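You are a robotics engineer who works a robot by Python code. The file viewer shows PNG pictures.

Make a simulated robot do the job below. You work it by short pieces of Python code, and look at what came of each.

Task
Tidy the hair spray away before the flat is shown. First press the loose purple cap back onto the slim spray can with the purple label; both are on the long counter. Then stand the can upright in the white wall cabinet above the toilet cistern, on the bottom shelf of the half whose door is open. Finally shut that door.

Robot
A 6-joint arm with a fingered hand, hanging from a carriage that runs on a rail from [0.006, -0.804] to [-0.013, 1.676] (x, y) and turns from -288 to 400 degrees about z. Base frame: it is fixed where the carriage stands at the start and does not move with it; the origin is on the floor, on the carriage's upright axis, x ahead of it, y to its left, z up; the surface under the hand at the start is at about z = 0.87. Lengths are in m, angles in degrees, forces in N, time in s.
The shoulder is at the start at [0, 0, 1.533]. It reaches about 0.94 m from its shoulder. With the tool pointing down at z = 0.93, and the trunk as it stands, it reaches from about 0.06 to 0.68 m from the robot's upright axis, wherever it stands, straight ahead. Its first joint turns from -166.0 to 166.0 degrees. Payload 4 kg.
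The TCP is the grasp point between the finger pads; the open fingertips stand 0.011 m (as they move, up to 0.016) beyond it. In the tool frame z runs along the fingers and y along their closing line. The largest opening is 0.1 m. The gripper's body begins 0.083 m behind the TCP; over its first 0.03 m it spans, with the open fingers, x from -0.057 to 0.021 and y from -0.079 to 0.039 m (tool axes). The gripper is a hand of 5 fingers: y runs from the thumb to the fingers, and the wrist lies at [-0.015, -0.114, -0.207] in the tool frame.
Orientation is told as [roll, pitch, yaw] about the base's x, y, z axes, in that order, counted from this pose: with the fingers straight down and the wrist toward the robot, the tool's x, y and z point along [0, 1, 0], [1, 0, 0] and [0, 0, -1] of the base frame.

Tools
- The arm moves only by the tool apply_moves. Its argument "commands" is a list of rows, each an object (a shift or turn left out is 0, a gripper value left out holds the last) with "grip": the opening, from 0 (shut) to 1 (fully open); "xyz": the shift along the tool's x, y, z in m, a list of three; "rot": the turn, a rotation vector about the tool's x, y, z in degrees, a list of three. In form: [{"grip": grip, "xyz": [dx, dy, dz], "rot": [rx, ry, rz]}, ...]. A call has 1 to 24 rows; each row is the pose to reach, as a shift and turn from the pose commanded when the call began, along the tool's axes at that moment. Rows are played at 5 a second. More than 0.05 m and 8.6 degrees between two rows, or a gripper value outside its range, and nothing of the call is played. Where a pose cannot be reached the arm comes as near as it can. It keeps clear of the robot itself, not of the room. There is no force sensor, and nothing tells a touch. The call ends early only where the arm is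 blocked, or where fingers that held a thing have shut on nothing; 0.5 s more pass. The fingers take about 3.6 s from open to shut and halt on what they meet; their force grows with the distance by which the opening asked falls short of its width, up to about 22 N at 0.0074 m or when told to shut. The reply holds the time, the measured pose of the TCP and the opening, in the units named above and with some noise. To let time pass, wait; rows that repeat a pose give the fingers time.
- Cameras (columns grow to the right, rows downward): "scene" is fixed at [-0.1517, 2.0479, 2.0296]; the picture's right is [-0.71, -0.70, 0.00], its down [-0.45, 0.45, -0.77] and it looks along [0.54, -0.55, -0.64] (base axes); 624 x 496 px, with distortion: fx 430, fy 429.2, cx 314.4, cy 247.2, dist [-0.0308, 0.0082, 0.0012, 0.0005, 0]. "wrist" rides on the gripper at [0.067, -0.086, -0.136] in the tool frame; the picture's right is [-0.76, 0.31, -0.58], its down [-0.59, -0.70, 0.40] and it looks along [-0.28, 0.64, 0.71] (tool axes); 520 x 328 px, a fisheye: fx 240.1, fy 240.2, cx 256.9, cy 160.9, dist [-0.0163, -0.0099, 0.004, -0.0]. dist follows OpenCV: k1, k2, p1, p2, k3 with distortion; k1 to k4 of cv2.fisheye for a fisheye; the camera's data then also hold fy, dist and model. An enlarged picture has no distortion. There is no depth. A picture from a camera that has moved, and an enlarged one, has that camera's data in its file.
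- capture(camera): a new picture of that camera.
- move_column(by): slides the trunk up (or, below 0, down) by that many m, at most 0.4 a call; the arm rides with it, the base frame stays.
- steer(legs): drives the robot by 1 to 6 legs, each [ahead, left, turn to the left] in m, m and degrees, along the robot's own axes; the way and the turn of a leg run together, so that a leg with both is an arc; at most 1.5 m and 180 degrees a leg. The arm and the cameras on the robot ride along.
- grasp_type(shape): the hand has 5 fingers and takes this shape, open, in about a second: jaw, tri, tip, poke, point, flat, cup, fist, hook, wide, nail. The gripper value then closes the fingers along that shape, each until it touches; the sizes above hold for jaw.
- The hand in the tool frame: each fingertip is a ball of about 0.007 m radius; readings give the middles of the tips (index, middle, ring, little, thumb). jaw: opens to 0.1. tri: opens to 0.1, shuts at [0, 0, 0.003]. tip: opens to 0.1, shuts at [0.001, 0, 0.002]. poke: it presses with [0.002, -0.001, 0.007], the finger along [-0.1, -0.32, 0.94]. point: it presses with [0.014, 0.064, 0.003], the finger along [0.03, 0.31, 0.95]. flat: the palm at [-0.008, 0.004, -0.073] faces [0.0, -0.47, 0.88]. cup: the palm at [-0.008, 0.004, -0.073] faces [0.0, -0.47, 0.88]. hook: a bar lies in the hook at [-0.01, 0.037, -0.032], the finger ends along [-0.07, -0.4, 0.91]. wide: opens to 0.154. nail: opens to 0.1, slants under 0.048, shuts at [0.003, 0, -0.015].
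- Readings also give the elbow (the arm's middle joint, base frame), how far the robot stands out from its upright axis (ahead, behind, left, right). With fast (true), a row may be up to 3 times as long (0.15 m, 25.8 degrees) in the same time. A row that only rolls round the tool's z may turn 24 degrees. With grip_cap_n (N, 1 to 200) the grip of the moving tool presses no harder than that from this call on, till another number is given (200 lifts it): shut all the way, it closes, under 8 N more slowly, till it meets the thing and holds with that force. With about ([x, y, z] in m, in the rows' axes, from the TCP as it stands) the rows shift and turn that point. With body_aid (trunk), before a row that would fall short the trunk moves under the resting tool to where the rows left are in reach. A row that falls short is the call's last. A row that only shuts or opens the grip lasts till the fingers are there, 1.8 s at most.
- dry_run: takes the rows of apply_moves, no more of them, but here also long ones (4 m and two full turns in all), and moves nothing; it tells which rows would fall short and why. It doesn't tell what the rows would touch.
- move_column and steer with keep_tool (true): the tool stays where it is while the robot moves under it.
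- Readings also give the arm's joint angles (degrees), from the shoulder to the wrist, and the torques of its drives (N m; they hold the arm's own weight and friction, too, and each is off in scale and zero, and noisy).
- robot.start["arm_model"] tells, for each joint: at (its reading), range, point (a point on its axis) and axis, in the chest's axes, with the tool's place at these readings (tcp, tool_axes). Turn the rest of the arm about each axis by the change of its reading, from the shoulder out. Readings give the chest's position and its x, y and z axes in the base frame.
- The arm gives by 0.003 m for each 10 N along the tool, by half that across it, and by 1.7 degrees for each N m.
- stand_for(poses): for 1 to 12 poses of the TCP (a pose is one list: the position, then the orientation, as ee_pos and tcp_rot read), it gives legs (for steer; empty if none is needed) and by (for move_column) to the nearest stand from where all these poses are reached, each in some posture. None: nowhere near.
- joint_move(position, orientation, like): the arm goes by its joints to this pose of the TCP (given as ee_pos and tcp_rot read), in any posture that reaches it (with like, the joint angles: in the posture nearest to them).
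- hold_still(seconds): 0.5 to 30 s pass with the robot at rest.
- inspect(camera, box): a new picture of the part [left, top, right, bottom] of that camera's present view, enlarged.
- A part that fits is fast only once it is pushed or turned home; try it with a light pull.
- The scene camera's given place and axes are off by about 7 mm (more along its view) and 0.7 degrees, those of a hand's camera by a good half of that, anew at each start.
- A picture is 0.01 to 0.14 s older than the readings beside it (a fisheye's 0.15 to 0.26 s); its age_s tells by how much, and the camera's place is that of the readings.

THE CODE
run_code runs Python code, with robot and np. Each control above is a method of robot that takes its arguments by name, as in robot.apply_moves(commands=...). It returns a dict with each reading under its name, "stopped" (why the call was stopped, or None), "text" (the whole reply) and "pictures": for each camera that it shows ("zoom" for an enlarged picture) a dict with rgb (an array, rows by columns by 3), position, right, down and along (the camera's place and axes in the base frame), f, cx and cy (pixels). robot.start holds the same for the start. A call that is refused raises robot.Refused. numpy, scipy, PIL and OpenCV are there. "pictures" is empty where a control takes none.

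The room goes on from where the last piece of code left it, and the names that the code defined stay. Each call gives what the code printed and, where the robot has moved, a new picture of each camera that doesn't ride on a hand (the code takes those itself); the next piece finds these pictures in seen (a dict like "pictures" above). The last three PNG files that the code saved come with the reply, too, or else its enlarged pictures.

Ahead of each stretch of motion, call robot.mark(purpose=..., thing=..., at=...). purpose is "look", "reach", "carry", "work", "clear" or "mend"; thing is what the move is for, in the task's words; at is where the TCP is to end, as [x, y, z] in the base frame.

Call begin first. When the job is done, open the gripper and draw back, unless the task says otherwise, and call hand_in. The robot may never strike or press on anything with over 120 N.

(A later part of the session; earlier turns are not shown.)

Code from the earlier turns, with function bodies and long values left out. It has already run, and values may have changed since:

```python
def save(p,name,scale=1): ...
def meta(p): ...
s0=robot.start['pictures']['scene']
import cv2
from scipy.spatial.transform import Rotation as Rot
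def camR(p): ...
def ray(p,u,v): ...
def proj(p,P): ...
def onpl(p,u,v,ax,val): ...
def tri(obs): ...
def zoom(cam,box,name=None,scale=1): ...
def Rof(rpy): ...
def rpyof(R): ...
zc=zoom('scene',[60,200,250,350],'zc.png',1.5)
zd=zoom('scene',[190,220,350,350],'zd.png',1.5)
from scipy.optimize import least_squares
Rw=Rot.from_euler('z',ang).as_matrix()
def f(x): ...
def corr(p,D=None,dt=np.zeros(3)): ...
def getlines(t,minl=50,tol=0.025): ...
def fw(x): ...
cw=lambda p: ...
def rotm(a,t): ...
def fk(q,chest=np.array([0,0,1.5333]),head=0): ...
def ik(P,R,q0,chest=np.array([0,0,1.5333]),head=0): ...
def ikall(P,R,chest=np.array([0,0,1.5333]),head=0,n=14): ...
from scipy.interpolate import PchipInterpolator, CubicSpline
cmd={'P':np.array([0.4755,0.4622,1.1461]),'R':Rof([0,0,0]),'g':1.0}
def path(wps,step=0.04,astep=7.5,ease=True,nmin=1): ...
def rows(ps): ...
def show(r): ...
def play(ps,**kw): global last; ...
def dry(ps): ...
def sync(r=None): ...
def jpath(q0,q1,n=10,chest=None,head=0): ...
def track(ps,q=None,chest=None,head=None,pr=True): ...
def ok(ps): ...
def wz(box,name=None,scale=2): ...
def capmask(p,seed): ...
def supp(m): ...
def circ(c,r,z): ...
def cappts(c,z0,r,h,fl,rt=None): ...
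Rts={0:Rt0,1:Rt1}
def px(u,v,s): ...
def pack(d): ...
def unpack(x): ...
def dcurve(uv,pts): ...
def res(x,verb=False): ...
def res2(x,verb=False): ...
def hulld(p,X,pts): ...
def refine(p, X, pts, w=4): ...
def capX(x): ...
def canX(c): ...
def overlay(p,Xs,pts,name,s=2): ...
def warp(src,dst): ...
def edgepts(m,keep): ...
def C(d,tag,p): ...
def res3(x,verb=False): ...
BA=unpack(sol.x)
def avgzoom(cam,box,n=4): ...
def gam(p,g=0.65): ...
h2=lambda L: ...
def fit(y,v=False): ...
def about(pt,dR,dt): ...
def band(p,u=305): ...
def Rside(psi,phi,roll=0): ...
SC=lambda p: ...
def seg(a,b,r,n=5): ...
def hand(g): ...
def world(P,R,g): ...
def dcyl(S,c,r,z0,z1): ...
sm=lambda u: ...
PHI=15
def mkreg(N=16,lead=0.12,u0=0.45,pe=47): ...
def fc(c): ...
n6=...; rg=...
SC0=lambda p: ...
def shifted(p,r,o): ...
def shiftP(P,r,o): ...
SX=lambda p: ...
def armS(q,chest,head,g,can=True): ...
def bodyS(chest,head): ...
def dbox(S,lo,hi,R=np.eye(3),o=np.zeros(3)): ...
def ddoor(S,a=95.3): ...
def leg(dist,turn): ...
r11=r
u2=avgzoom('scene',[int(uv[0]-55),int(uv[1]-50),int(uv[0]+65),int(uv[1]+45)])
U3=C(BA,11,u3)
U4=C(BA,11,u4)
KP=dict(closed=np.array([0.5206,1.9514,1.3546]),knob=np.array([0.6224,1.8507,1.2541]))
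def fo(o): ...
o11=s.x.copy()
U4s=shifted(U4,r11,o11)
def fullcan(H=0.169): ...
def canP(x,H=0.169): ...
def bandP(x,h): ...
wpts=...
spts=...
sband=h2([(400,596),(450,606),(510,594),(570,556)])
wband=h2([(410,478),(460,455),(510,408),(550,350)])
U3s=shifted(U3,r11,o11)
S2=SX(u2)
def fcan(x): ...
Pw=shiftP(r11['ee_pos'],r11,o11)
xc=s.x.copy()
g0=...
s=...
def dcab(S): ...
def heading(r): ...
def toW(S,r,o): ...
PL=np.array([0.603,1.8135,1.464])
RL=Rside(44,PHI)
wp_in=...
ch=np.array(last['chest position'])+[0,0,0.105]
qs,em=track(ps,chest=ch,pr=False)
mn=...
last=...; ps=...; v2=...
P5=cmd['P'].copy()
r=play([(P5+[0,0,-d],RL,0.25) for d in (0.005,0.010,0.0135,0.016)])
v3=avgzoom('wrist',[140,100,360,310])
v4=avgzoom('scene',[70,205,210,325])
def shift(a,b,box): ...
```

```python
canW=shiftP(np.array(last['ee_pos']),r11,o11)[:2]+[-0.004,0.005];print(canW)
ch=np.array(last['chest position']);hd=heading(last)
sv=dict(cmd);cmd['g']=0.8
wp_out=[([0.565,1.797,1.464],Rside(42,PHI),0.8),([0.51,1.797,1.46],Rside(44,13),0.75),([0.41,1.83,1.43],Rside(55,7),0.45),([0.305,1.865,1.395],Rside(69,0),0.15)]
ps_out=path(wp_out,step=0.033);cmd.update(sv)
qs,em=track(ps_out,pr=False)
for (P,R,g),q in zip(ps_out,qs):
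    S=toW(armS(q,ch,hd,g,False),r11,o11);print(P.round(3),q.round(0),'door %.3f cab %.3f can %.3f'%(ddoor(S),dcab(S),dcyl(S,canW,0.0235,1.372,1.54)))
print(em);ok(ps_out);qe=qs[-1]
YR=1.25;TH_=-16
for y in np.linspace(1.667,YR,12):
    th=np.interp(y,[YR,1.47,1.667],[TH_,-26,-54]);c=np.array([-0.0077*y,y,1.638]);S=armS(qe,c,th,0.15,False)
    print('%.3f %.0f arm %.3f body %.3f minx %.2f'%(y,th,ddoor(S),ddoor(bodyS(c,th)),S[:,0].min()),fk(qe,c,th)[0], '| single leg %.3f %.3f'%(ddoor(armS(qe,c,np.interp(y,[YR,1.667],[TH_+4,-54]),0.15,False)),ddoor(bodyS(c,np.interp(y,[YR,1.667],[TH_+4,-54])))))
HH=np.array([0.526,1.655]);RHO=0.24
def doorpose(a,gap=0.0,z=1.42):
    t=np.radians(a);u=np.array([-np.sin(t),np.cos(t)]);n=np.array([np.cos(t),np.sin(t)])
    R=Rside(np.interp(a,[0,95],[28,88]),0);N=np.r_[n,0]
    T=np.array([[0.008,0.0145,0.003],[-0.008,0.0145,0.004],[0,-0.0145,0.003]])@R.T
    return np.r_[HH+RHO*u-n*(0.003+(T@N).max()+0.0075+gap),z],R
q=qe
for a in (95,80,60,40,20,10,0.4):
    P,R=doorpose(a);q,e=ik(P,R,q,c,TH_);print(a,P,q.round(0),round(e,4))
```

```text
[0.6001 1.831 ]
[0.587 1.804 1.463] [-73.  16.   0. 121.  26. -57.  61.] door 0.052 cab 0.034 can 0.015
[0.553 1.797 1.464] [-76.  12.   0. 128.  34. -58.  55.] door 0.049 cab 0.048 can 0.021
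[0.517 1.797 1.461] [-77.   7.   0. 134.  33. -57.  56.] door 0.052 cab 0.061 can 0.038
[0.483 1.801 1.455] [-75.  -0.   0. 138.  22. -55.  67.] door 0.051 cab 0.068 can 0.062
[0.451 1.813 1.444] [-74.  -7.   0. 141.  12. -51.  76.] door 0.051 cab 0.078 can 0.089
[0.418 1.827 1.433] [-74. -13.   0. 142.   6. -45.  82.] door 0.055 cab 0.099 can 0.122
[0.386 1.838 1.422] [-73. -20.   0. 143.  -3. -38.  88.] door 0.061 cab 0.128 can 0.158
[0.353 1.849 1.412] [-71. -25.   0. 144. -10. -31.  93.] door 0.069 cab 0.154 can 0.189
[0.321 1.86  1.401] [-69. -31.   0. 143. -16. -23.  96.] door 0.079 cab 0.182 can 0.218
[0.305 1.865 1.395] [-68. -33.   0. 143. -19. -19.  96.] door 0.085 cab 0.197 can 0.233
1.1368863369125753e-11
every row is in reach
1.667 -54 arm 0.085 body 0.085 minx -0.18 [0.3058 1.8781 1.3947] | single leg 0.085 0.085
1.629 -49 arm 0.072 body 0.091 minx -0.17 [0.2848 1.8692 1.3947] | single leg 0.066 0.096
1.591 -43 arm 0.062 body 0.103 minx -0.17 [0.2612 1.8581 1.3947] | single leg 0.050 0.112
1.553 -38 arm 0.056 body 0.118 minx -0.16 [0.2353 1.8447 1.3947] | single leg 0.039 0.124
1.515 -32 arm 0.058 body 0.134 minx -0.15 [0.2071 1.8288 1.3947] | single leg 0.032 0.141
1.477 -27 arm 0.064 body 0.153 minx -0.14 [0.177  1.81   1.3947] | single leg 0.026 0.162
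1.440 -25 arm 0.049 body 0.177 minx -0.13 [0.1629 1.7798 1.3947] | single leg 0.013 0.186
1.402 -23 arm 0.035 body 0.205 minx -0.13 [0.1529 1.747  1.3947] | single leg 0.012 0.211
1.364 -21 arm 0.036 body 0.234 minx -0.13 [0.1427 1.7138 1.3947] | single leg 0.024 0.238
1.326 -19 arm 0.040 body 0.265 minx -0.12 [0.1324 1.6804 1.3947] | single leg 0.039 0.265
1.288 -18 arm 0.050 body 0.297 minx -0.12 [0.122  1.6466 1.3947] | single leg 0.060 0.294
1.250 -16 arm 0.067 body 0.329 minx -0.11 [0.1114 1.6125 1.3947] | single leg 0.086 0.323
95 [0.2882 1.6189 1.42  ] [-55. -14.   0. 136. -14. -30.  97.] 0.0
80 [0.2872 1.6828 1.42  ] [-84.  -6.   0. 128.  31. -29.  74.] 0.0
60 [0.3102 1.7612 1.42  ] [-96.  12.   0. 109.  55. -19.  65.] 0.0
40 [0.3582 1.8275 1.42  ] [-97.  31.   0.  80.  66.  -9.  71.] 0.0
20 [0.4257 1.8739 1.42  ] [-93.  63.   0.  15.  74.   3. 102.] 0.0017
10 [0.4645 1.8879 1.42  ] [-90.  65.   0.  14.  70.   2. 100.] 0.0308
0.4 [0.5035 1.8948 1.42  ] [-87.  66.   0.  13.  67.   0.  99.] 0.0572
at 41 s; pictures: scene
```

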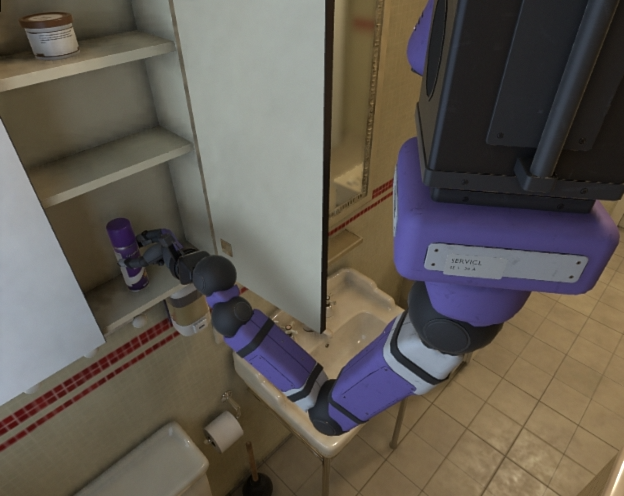

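```python
sv=dict(cmd);cmd['g']=0.8
wp_out=[([0.565,1.797,1.464],Rside(42,PHI),0.8),([0.505,1.797,1.455],Rside(44,13),0.75),([0.41,1.82,1.39],Rside(55,7),0.45),([0.305,1.855,1.27],Rside(70,0),0.15)]
ps_out=path(wp_out,step=0.035);cmd.update(sv)
qs,em=track(ps_out,pr=False)
for (P,R,g),q in zip(ps_out,qs):
    S=toW(armS(q,ch,hd,g,False),r11,o11);print(P.round(3),q.round(0),'door %.3f cab %.3f can %.3f'%(ddoor(S),dcab(S),dcyl(S,canW,0.0235,1.372,1.54)))
print(em);ok(ps_out);qe=qs[-1]
YR=1.36;th=-53.9
for y in np.linspace(1.667,YR,10):
    c=np.array([-0.0077*y,y,1.638]);S=armS(qe,c,th,0.15,False)
    print('%.3f arm %.3f body %.3f minx %.2f'%(y,ddoor(S),ddoor(bodyS(c,th)),S[:,0].min()),fk(qe,c,th)[0])
RHO=0.23
def doorpose(a,gap=0.0,z=1.41):
    t=np.radians(a);u=np.array([-np.sin(t),np.cos(t)]);n=np.array([np.cos(t),np.sin(t)])
    R=Rside(np.interp(a,[0,95],[25,85]),0);N=np.r_[n,0]
    T=np.array([[0.008,0.0145,0.003],[-0.008,0.0145,0.004],[0,-0.0145,0.003]])@R.T
    return np.r_[HH+RHO*u-n*(0.003+(T@N).max()+0.0075+gap),z],R
q=qe
for a in (95,80,60,40,20,10,0.4):
    P,R=doorpose(a);q,e=ik(P,R,q,c,th);print(a,P,q.round(0),round(e,4),round(ddoor(armS(q,c,th,0.15,False),a),4))
```

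```text
[0.586 1.803 1.463] [-73.  16.   0. 121.  27. -57.  61.] door 0.052 cab 0.035 can 0.015
[0.549 1.797 1.463] [-76.  12.   0. 128.  34. -58.  55.] door 0.050 cab 0.048 can 0.022
[0.511 1.797 1.456] [-78.   6.   0. 134.  33. -56.  57.] door 0.052 cab 0.062 can 0.042
[0.477 1.8   1.444] [-75.  -2.   0. 138.  20. -53.  69.] door 0.050 cab 0.060 can 0.067
[0.446 1.808 1.421] [-72. -11.   0. 139.   8. -46.  80.] door 0.047 cab 0.068 can 0.095
[0.417 1.818 1.396] [-70. -18.   0. 138.  -0. -37.  86.] door 0.047 cab 0.090 can 0.125
[0.389 1.826 1.371] [-68. -23.   0. 137.  -7. -28.  89.] door 0.051 cab 0.117 can 0.154
[0.363 1.834 1.345] [-66. -28.   0. 134. -13. -19.  91.] door 0.057 cab 0.142 can 0.182
[0.339 1.842 1.316] [-63. -31.   0. 129. -19. -10.  91.] door 0.071 cab 0.167 can 0.207
[0.316 1.851 1.286] [-60. -33.   0. 124. -25.  -1.  90.] door 0.096 cab 0.194 can 0.234
[0.305 1.855 1.27 ] [-57. -33.   0. 121. -29.   2.  89.] door 0.110 cab 0.208 can 0.249
6.743527744009095e-12
every row is in reach
1.667 arm 0.111 body 0.085 minx -0.19 [0.3053 1.8687 1.2697]
1.633 arm 0.085 body 0.104 minx -0.19 [0.3056 1.8346 1.2697]
1.599 arm 0.059 body 0.117 minx -0.19 [0.3059 1.8005 1.2697]
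1.565 arm 0.041 body 0.133 minx -0.19 [0.3061 1.7663 1.2697]
1.531 arm 0.038 body 0.156 minx -0.18 [0.3064 1.7322 1.2697]
1.496 arm 0.045 body 0.178 minx -0.18 [0.3067 1.6981 1.2697]
1.462 arm 0.064 body 0.193 minx -0.18 [0.3069 1.664  1.2697]
1.428 arm 0.067 body 0.213 minx -0.18 [0.3072 1.6299 1.2697]
1.394 arm 0.077 body 0.237 minx -0.18 [0.3074 1.5958 1.2697]
1.360 arm 0.095 body 0.254 minx -0.18 [0.3077 1.5617 1.2697]
95 [0.2983 1.619  1.41  ] [-54. -21.   0. 141. -51. -20. 113.] 0.0 -0.0027
80 [0.297  1.6805 1.41  ] [-105.  -21.    0.  139.   14.  -27.   84.] 0.0 -0.0022
60 [0.3192 1.7568 1.41  ] [-129.   -2.    0.  125.   55.  -21.   64.] 0.0 -0.0003
40 [0.3651 1.8203 1.41  ] [-132.   16.    0.  104.   67.  -12.   63.] 0.0 -0.0011
20 [0.4298 1.8647 1.41  ] [-129.   34.    0.   74.   75.   -5.   73.] 0.0 -0.0026
10 [0.4669 1.8781 1.41  ] [-126.   45.    0.   52.   78.   -1.   84.] 0.0 -0.0036
0.4 [0.5042 1.8849 1.41  ] [-124.   62.    0.   14.   80.    2.  103.] 0.0073 -0.0037
at 41 s; pictures: scene
```

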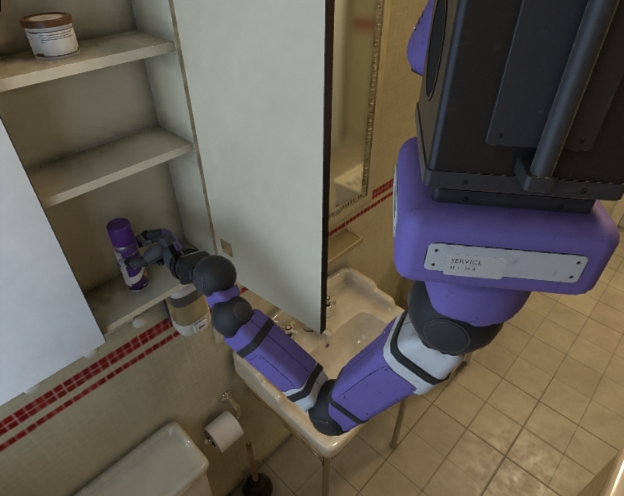

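```python
wp_out=[([0.565,1.797,1.464],Rside(42,PHI),0.8),([0.505,1.797,1.455],Rside(44,13),0.78),([0.41,1.82,1.39],Rside(54,7),0.55),([0.305,1.855,1.255],Rside(66,0),0.3)]
robot.mark(purpose='clear',thing='spray can',at=wp_out[-1][0])
r=play([(cmd['P'].copy(),RL,0.8)]);print(r['fingertips'])
v5=avgzoom('scene',[70,205,210,325])
print('can shift on release',shift(v4,v5,(215,160,295,210)))
ps_out=path(wp_out,step=0.035);qs,em=track(ps_out,pr=False)
if r['gripper_width']>0.07 and em<1e-3 and ok(ps_out):
    r=play(ps_out)
v6=avgzoom('scene',[70,205,210,325]);save(gam(v6,0.8),'p2.png',2)
print('can shift on retreat',shift(v5,v6,(215,160,295,210)))
```

```text
t 42.3 stop None pos [0.6028, 1.8138, 1.4611] rot [75.0, 0.2, -45.7] w 0.0809 q [-72.5, 18.1, 0.0, 117.5, 22.3, -55.9, 64.9] tq [0.9, 16.37, 1.07, 7.47, -0.71, 1.56, -0.1] chest [-0.0125, 1.6521, 1.6383]
[[0.0085, 0.0454, 0.0033], [-0.0084, 0.046, 0.0045], [-0.0241, -0.0178, -0.0404], [-0.0336, -0.0176, -0.0505], [0.0002, -0.0483, 0.0029]]
can shift on release (-1.5, -0.5, 0.98)
every row is in reach
t 45.4 stop None pos [0.3037, 1.8543, 1.2567] rot [89.9, 0.1, -24.1] w 0.0285 q [-74.0, -34.5, 0.0, 119.1, -8.5, 5.3, 89.3] tq [0.75, -1.77, 0.92, 8.57, -0.28, 1.62, -0.26] chest [-0.0125, 1.6521, 1.6383]
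can shift on retreat (0.0, 0.0, 0.9)
at 45 s; pictures: scene, p2.png
```

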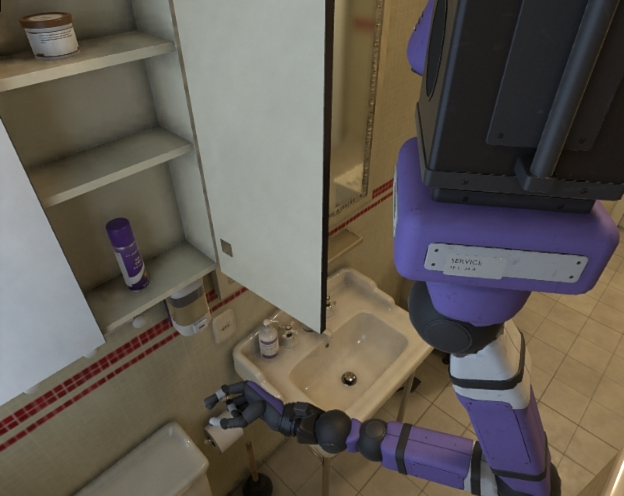

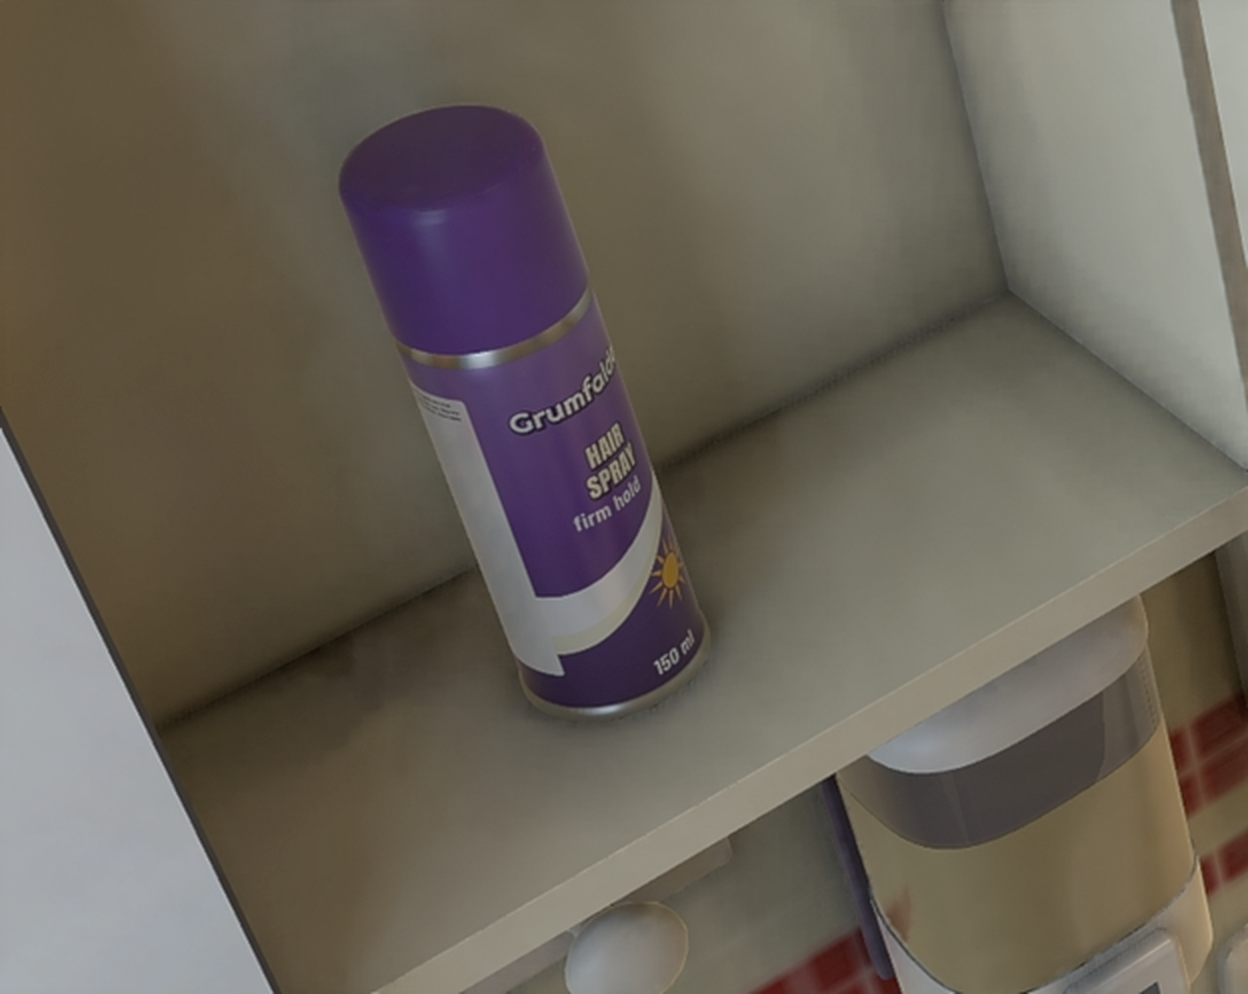

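```python
qe=np.array(last['joint angles'])
cl=[ddoor(armS(qe,np.array([-0.0077*y,y,1.638]),-53.9,0.3,False)) for y in np.linspace(1.667,1.36,20)];print(np.round(cl,3))
if min(cl)>0.035:
    robot.mark(purpose='reach',thing='cabinet door',at=[0.306,1.60,1.41])
    r=robot.steer(legs=[leg(-0.285,0)]);last=r;print(r['text']);r13=r;Rts[13]=Rof(r['tcp_rot'])
    w8=robot.capture(camera='wrist')['pictures']['wrist']; save(gam(w8,0.8),'w2.png',2)
    uv=proj(SX(s0),r['ee_pos'])[0];print(uv)
    x1=avgzoom('wrist',[60,40,260,220]);save(gam(x1,0.8),'p1.png',2)
    x2=avgzoom('scene',[int(uv[0]-50),int(uv[1]-40),int(uv[0]+70),int(uv[1]+55)]);save(gam(x2,0.8),'p2.png',2)
```

```text
[0.127 0.112 0.099 0.086 0.074 0.064 0.055 0.049 0.046 0.047 0.048 0.052
 0.059 0.068 0.079 0.081 0.084 0.09  0.095 0.103]
t: 47.5
ee_pos: [0.3073, 1.5719, 1.2566]
tcp_rot: [89.9, 0.1, -24.1]
gripper_width: 0.0281
shape: tri
fingertips: [[0.0083, 0.0222, 0.0037], [-0.01, 0.0219, 0.0041], [-0.0232, -0.0173, -0.0411], [-0.0329, -0.0159, -0.0481], [0.0004, -0.0228, 0.0028]]
joint angles: [-74.3, -34.5, 0.0, 119.1, -8.3, 5.3, 89.3]
joint torques: [0.57, -2.14, 1.23, 8.64, -0.08, 1.69, -0.16]
elbow: [-0.1804, 1.3054, 1.3114]
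trunk travel left (down, up): [-0.591, 0.009]
robot x, y, heading: [-0.0143, 1.3736, -53.8]
stands out: [0.267, 0.111, 0.401, 0.246]
chest position: [-0.011, 1.3692, 1.6368]
chest axes: [[0.5911, -0.8066, 0.0], [0.8066, 0.5911, 0.0], [0.0, 0.0, 1.0]]
[317.5251 327.1845]
at 48 s; pictures: scene, w2.png, p1.png, p2.png
```

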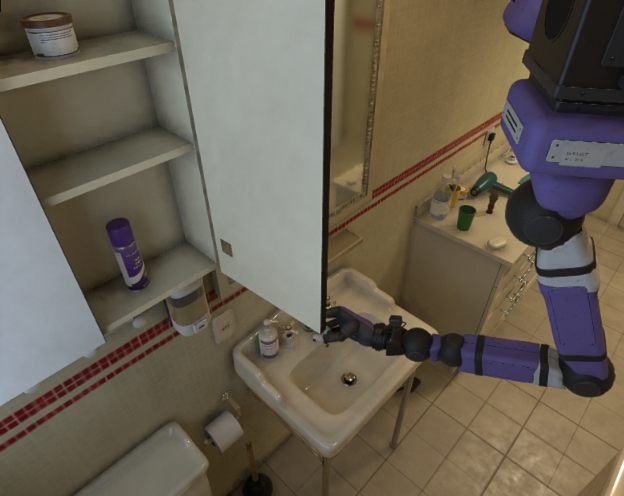

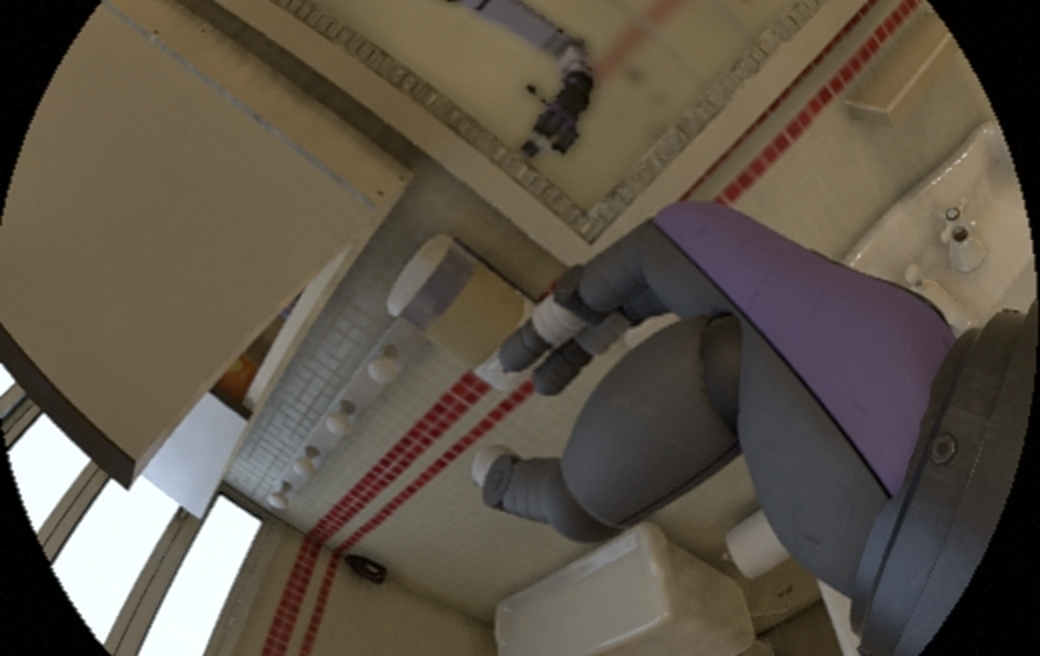

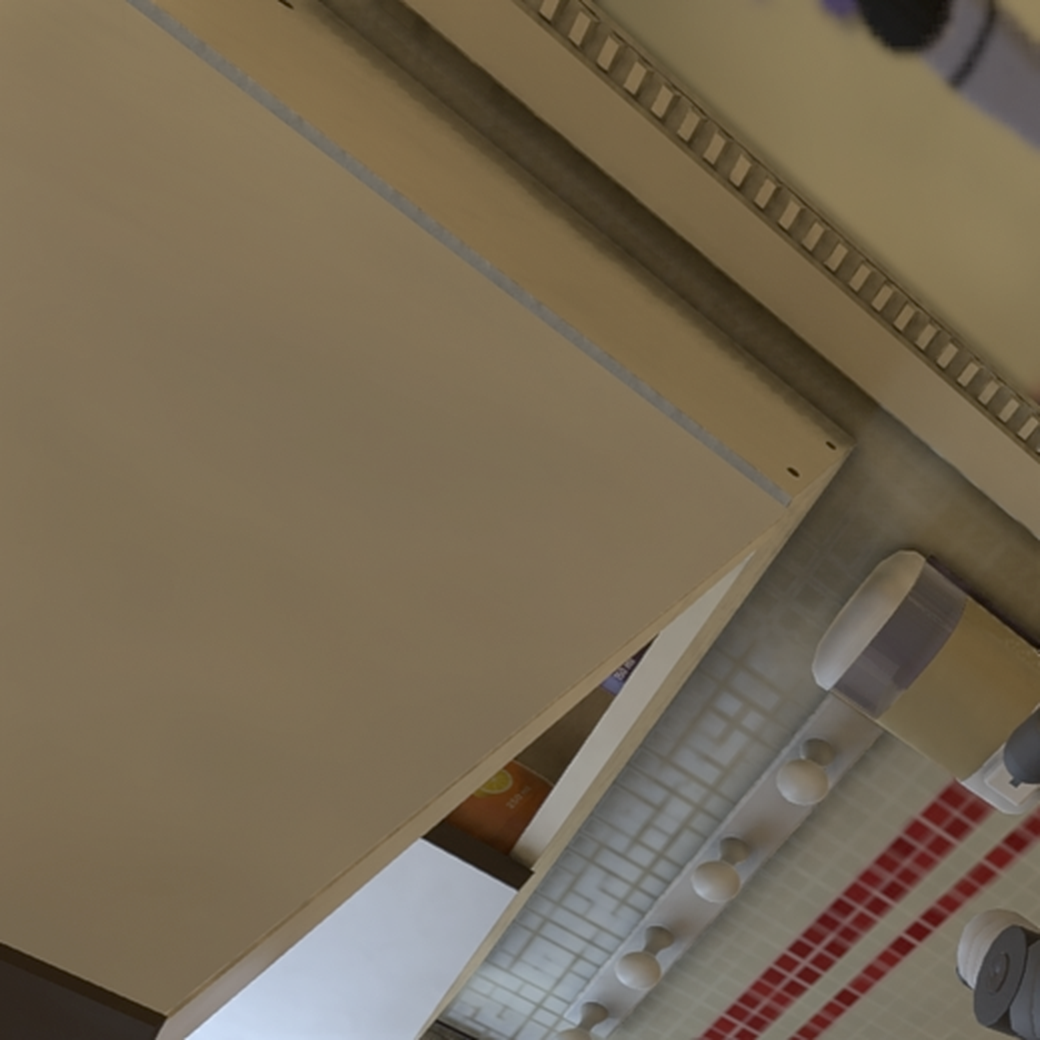

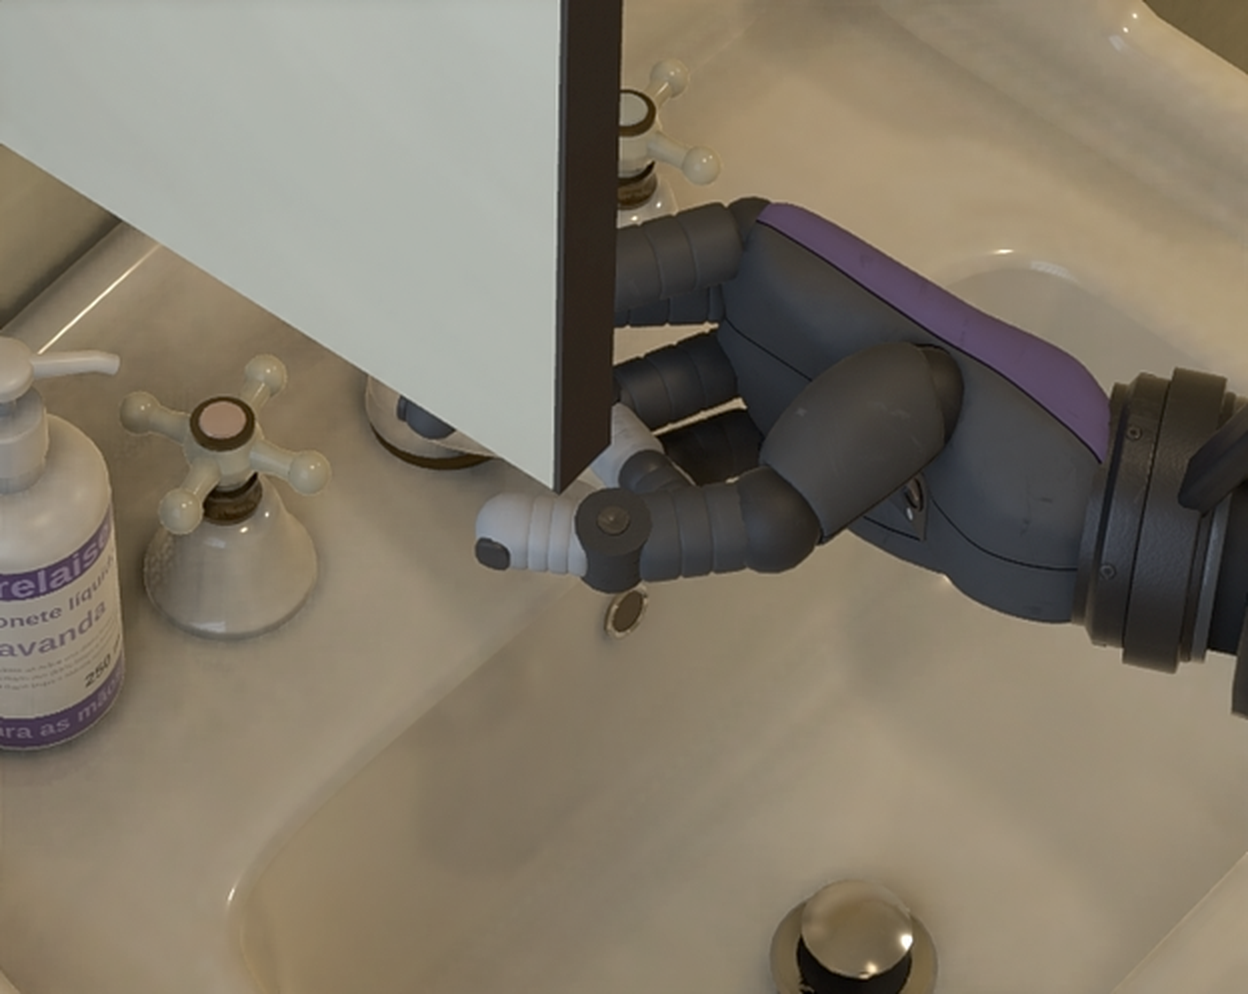

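```python
X1=C(BA,13,x1);L13=getlines(X1)+getlines(C(BA,13,avgzoom('wrist',[0,160,250,328],1)))+getlines(C(BA,13,avgzoom('wrist',[260,0,500,130],1)))
s_=least_squares(lambda x:np.array([(Rot.from_rotvec(x).as_matrix()@n)@Rw[:,k]*l for n,l,k in L13]),np.zeros(3),loss='cauchy',f_scale=0.3);print(len(L13),np.degrees(s_.x))
tips13=np.array(r13['ee_pos'])+np.array(r13['fingertips'])@Rts[13].T
def fo(o):
    U=shifted(X1,r13,o)
    return np.r_[(proj(U,[0.2332,1.6263,1.3551])[0]*2-[166,1017])/10,(proj(U,KP['closed'])[0]*2-[517,891])/3,(proj(U,KP['knob'])[0]*2-[802,781])/3,(proj(SX(x2),shiftP(tips13[4],r13,o))[0]*2-[508,527])/6,(o[3]-s_.x[2])/0.002,o[2]/0.003]
s=least_squares(fo,np.zeros(4),x_scale=0.001);o13=s.x.copy();print(o13,s.fun.round(1))
print('hinge outer corner',onpl(shifted(X1,r13,o13),788/2,507/2,0,0.5263))
def toO(P):
    c=np.array(r13['chest position']);return c+Rot.from_euler('z',-o13[3]).as_matrix()@(np.array(P)-o13[:3]-c)
RHO=0.22;FT=np.array(r13['fingertips'])[[0,1,4]]
def doorpose(a,gap=0.0,z=1.405):
    t=np.radians(a);u=np.array([-np.sin(t),np.cos(t)]);n=np.array([np.cos(t),np.sin(t)])
    R=Rside(np.interp(a,[0,60,95],[38,66,76]),0);N=np.r_[n,0]
    return toO(np.r_[HH+RHO*u-n*(0.003+(FT@R.T@N).max()+0.0078+gap),z]),R,0.3
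sync();ch=np.array(last['chest position']);hd=heading(last)
Pa,Ra,_=doorpose(95,0.012)
up=path([([0.308,1.571,1.35],Rside(69,0)),([0.309,1.578,1.395],Rside(73,0)),(Pa,Ra)],step=0.04)
angs=[95.5,92.5,89,85,80.5,75.5,70,64,58,52,46,40,34,28,23,18.5,14.5,11.5,9.5]
push=[doorpose(a) for a in angs]
fin=[doorpose(a) for a in (7,4.5,2.5,1,0.2)]
allp=up+push+fin;aa=[95.3]*len(up)+angs+[7,4.5,2.5,1,0.2]
qs,em=track(allp,pr=False)
for (P,R,g),q,a in zip(allp,qs,aa):
    S=toW(armS(q,ch,hd,g,False),r13,o13);Rz=Rot.from_euler('z',a,degrees=True).as_matrix()
    dd=lambda S:dbox(S,[-0.003,0,1.355],[0.0135,0.294,2.03],Rz,np.r_[HH,0])
    print(a,P.round(3),q.round(0),'hand-door %.4f arm-door %.3f cam %.3f cab %.3f'%(dd(S),dd(S[:24]),dd(S[-4:]),dcab(S)))
print(em,len(up),len(push));ok(up+push)
```

```text
91 [-0.0706  0.0048  0.0593]
[-0.0013  0.0136  0.0006 -0.0007] [-1.2  1.   1.2 -0.2  1.4 -0.2  1.   1.  -0.9  0.2]
hinge outer corner [0.5263 1.6547 1.3566]
95.3 [0.307 1.571 1.276] [-71. -35.   0. 123. -13.   2.  90.] hand-door 0.0751 arm-door 0.140 cam 0.126 cab 0.226
95.3 [0.308 1.571 1.315] [-65. -35.   0. 130. -20.  -4.  92.] hand-door 0.0422 arm-door 0.126 cam 0.115 cab 0.218
95.3 [0.308 1.571 1.353] [-59. -34.   0. 136. -28. -11.  96.] hand-door 0.0246 arm-door 0.120 cam 0.107 cab 0.215
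95.3 [0.309 1.577 1.392] [-51. -30.   0. 142. -40. -17. 104.] hand-door 0.0198 arm-door 0.118 cam 0.105 cab 0.211
95.3 [0.311 1.59  1.404] [-51. -26.   0. 143. -45. -19. 108.] hand-door 0.0086 arm-door 0.110 cam 0.097 cab 0.205
95.5 [0.31  1.6   1.404] [-57. -27.   0. 142. -39. -21. 106.] hand-door -0.0021 arm-door 0.099 cam 0.086 cab 0.202
92.5 [0.308 1.612 1.404] [-66. -27.   0. 142. -29. -22. 102.] hand-door -0.0022 arm-door 0.102 cam 0.088 cab 0.200
89 [0.307 1.626 1.404] [-78. -27.   0. 142. -15. -24.  96.] hand-door -0.0022 arm-door 0.104 cam 0.091 cab 0.197
85 [0.306 1.643 1.404] [-90. -26.   0. 141.   0. -25.  90.] hand-door -0.0022 arm-door 0.107 cam 0.093 cab 0.195
80.5 [0.307 1.661 1.404] [-101.  -24.    0.  139.   14.  -25.   84.] hand-door -0.0023 arm-door 0.110 cam 0.096 cab 0.192
75.5 [0.31  1.682 1.404] [-110.  -20.    0.  137.   25.  -25.   79.] hand-door -0.0023 arm-door 0.113 cam 0.099 cab 0.189
70 [0.315 1.703 1.404] [-116.  -16.    0.  135.   34.  -25.   74.] hand-door -0.0020 arm-door 0.117 cam 0.102 cab 0.185
64 [0.322 1.724 1.404] [-120.  -11.    0.  132.   40.  -24.   71.] hand-door -0.0001 arm-door 0.124 cam 0.108 cab 0.181
58 [0.331 1.743 1.404] [-122.   -7.    0.  128.   45.  -23.   69.] hand-door -0.0001 arm-door 0.129 cam 0.112 cab 0.174
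52 [0.342 1.762 1.404] [-124.   -2.    0.  124.   50.  -22.   66.] hand-door -0.0001 arm-door 0.133 cam 0.115 cab 0.165
46 [0.355 1.78  1.404] [-125.    3.    0.  119.   54.  -20.   65.] hand-door -0.0001 arm-door 0.137 cam 0.118 cab 0.155
40 [0.37  1.797 1.404] [-126.    7.    0.  113.   56.  -18.   65.] hand-door -0.0002 arm-door 0.139 cam 0.120 cab 0.143
34 [0.386 1.812 1.404] [-126.   11.    0.  108.   59.  -16.   65.] hand-door -0.0002 arm-door 0.142 cam 0.122 cab 0.129
28 [0.403 1.825 1.404] [-125.   16.    0.  102.   60.  -14.   66.] hand-door -0.0002 arm-door 0.143 cam 0.123 cab 0.112
23 [0.419 1.835 1.404] [-124.   19.    0.   97.   62.  -13.   68.] hand-door -0.0002 arm-door 0.144 cam 0.124 cab 0.097
18.5 [0.434 1.842 1.404] [-124.   22.    0.   92.   63.  -12.   69.] hand-door -0.0003 arm-door 0.145 cam 0.124 cab 0.083
14.5 [0.447 1.848 1.404] [-123.   25.    0.   87.   63.  -10.   70.] hand-door -0.0003 arm-door 0.145 cam 0.124 cab 0.070
11.5 [0.458 1.852 1.404] [-123.   27.    0.   84.   64.   -9.   71.] hand-door -0.0003 arm-door 0.145 cam 0.124 cab 0.061
9.5 [0.465 1.854 1.404] [-122.   29.    0.   81.   64.   -9.   72.] hand-door -0.0003 arm-door 0.145 cam 0.124 cab 0.054
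7 [0.474 1.857 1.404] [-122.   30.    0.   78.   65.   -8.   73.] hand-door -0.0003 arm-door 0.145 cam 0.124 cab 0.046
4.5 [0.483 1.859 1.404] [-121.   32.    0.   75.   65.   -7.   75.] hand-door -0.0004 arm-door 0.145 cam 0.124 cab 0.039
2.5 [0.49  1.86  1.404] [-121.   34.    0.   72.   66.   -7.   76.] hand-door -0.0004 arm-door 0.144 cam 0.123 cab 0.032
1 [0.496 1.861 1.404] [-120.   35.    0.   70.   66.   -6.   76.] hand-door -0.0004 arm-door 0.144 cam 0.123 cab 0.028
0.2 [0.499 1.862 1.404] [-120.   35.    0.   69.   66.   -6.   77.] hand-door -0.0004 arm-door 0.144 cam 0.123 cab 0.026
7.641057819271647e-11 5 19
every row is in reach
at 48 s; pictures: scene, 271_zoom.png, 272_zoom.png
```

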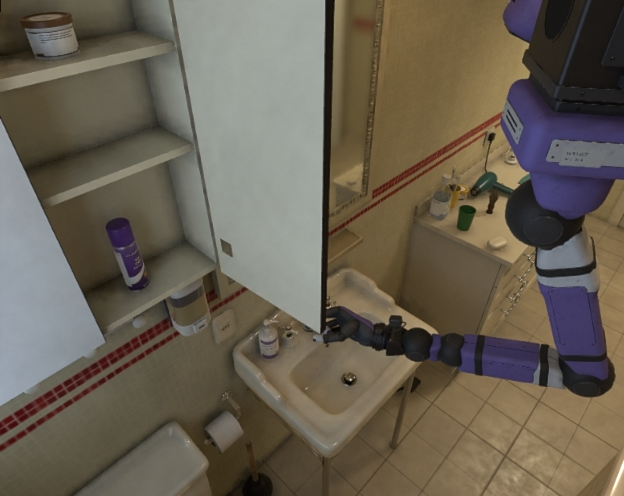

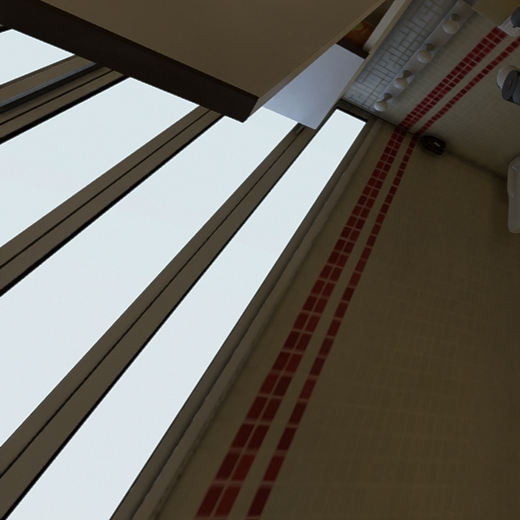

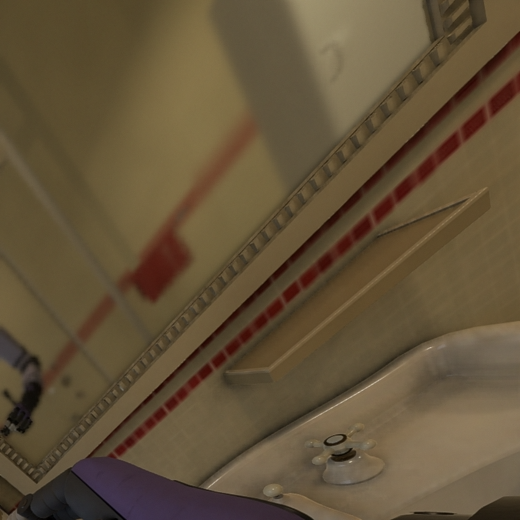

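```python
psif=PchipInterpolator([-5,0,55,78,96],[36,38,63,70,67])
def doorpose(a,gap=0.0,z=1.405):
    t=np.radians(a);u=np.array([-np.sin(t),np.cos(t)]);n=np.array([np.cos(t),np.sin(t)])
    R=Rside(float(psif(a)),0);N=np.r_[n,0]
    return toO(np.r_[HH+RHO*u-n*(0.003+(FT@R.T@N).max()+0.0078+gap),z]),R,0.3
Pa,Ra,_=doorpose(95,0.012)
up=path([([0.308,1.569,1.35],Rside(64,0)),([0.309,1.575,1.395],Rside(63.5,0)),(Pa,Rside(65,0))],step=0.04)
push=[doorpose(a) for a in angs];fin=[doorpose(a) for a in (7,4.5,2.5,1,0.2)]
allp=up+push+fin;qs,em=track(allp,pr=False);mc=1
for (P,R,g),q,a in zip(allp,qs,aa):
    S=toW(armS(q,ch,hd,g,False),r13,o13);Rz=Rot.from_euler('z',a,degrees=True).as_matrix();mc=min(mc,dd(S[-4:]),dd(S[:24]))
print(qs[:,0].round(0),qs[:,3].max(),em,mc)
if em<1e-3 and mc>0.04 and len(up)==5 and ok(up+push):
    robot.mark(purpose='reach',thing='cabinet door',at=Pa.tolist())
    r=play(up)
    if not r['stopped'] and np.linalg.norm(np.array(r['ee_pos'])-Pa)<0.006:
        robot.mark(purpose='work',thing='cabinet door',at=fin[-1][0].tolist())
        r=play(push);print(cmd['P']);r14=r;Rts[14]=Rof(r['tcp_rot'])
    y1=avgzoom('scene',[70,250,250,390]);save(gam(y1,0.8),'p2.png',2)
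    w9=robot.capture(camera='wrist')['pictures']['wrist']; save(gam(w9,0.8),'w2.png',2)
```

```text
[ -75.  -77.  -81.  -87.  -88.  -85.  -90.  -95. -101. -106. -111. -116.
 -121. -123. -125. -125. -126. -126. -125. -124. -124. -123. -123. -122.
 -122. -121. -121. -120. -120.] 143.92637169004897 3.488582275011433e-11 0.07717733239815444
every row is in reach
t 49.0 stop None pos [0.3126, 1.5851, 1.4051] rot [90.3, 0.1, -25.3] w 0.0281 q [-88.8, -32.2, 0.0, 143.8, 7.8, -21.3, 87.3] tq [0.56, -0.81, 0.94, 8.67, -0.15, 1.55, -0.19] chest [-0.0104, 1.3691, 1.6369]
t 53.8 stop None pos [0.4673, 1.8528, 1.4063] rot [90.3, 0.0, -48.0] w 0.028 q [-122.2, 28.9, 0.0, 80.4, 64.6, -8.3, 72.8] tq [0.26, 20.96, 1.19, 7.04, -0.85, 1.72, -0.16] chest [-0.0103, 1.3691, 1.6369]
[0.465  1.8544 1.4044]
at 54 s; pictures: scene, p2.png, w2.png
```

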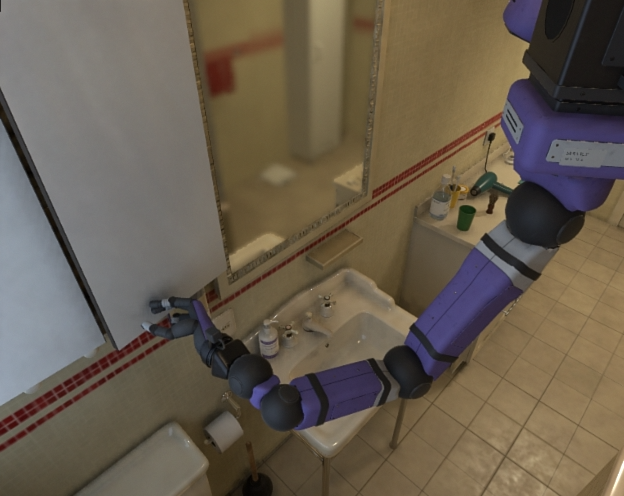

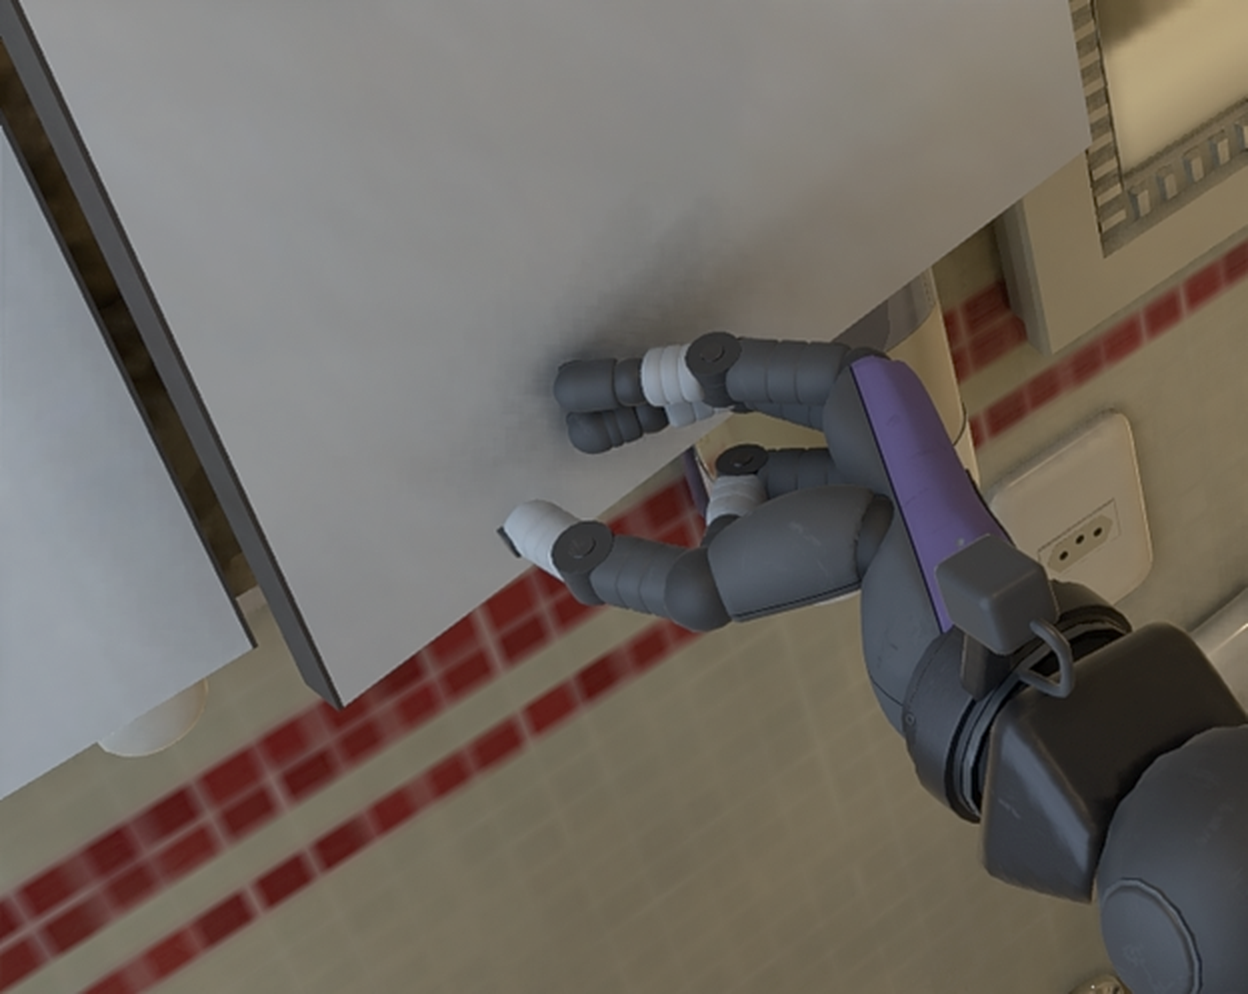

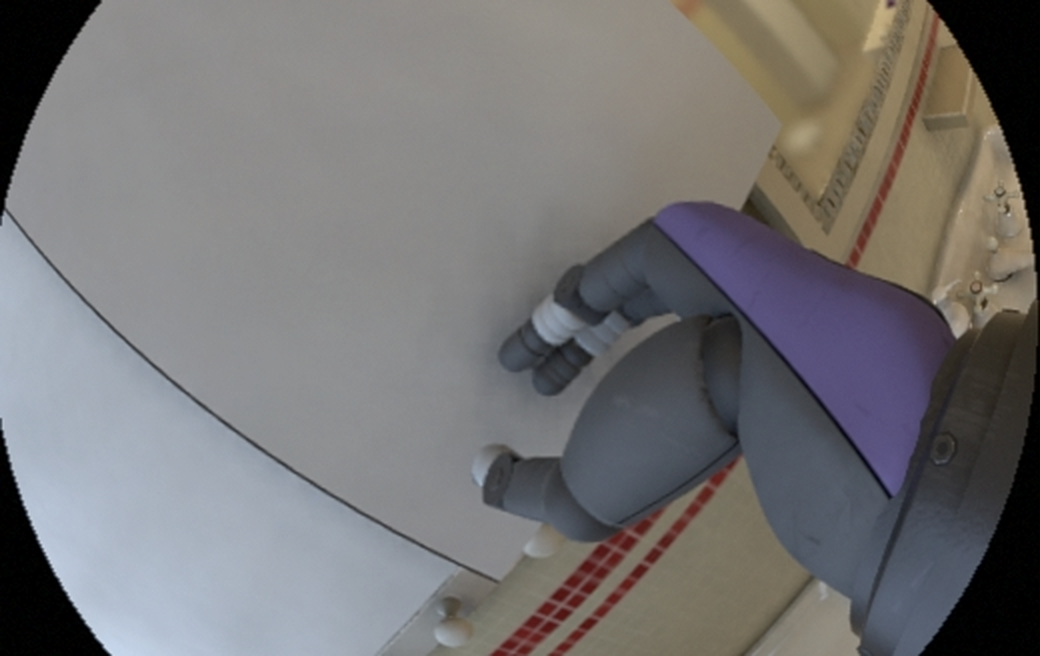

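```python
Y=SX(y1);ct=onpl(Y,343/2,708/2,2,1.3546);cc=onpl(Y,252/2,649/2,2,1.3546);chh=onpl(Y,1091/2,146/2,2,1.3546);print(ct,cc,chh)
an=lambda p:np.degrees(np.arctan2(chh[0]-p[0],p[1]-chh[1]));left=an(ct)-an(cc);print(an(ct),an(cc),left)
aend=9.5-left-0.3
if 6<left<12:
    fin=[doorpose(9.5+(aend-9.5)*u) for u in (0.2,0.45,0.68,0.85,0.94,1.0)]
    if ok(fin):
        r=play(fin);print(cmd['P'])
        y2=avgzoom('scene',[70,250,250,390]);save(gam(y2,0.8),'p2.png',2)
        y3=avgzoom('scene',[85,320,130,356]);save(gam(y3,0.8),'p1.png',1.5)
```

```text
[0.4822 1.9427 1.3546] [0.5203 1.9511 1.3546] [0.5224 1.654  1.3546]
7.939959371397677 0.40432143680163685 7.53563793459604
every row is in reach
t 55.4 stop None pos [0.4942, 1.8598, 1.405] rot [90.1, -0.2, -51.6] w 0.028 q [-120.6, 34.6, 0.0, 70.4, 66.1, -6.0, 76.3] tq [0.25, 22.18, 0.67, 7.4, -0.68, 1.61, -0.23] chest [-0.0103, 1.3691, 1.6369]
[0.4933 1.8608 1.4044]
at 55 s; pictures: scene, p2.png, p1.png
```

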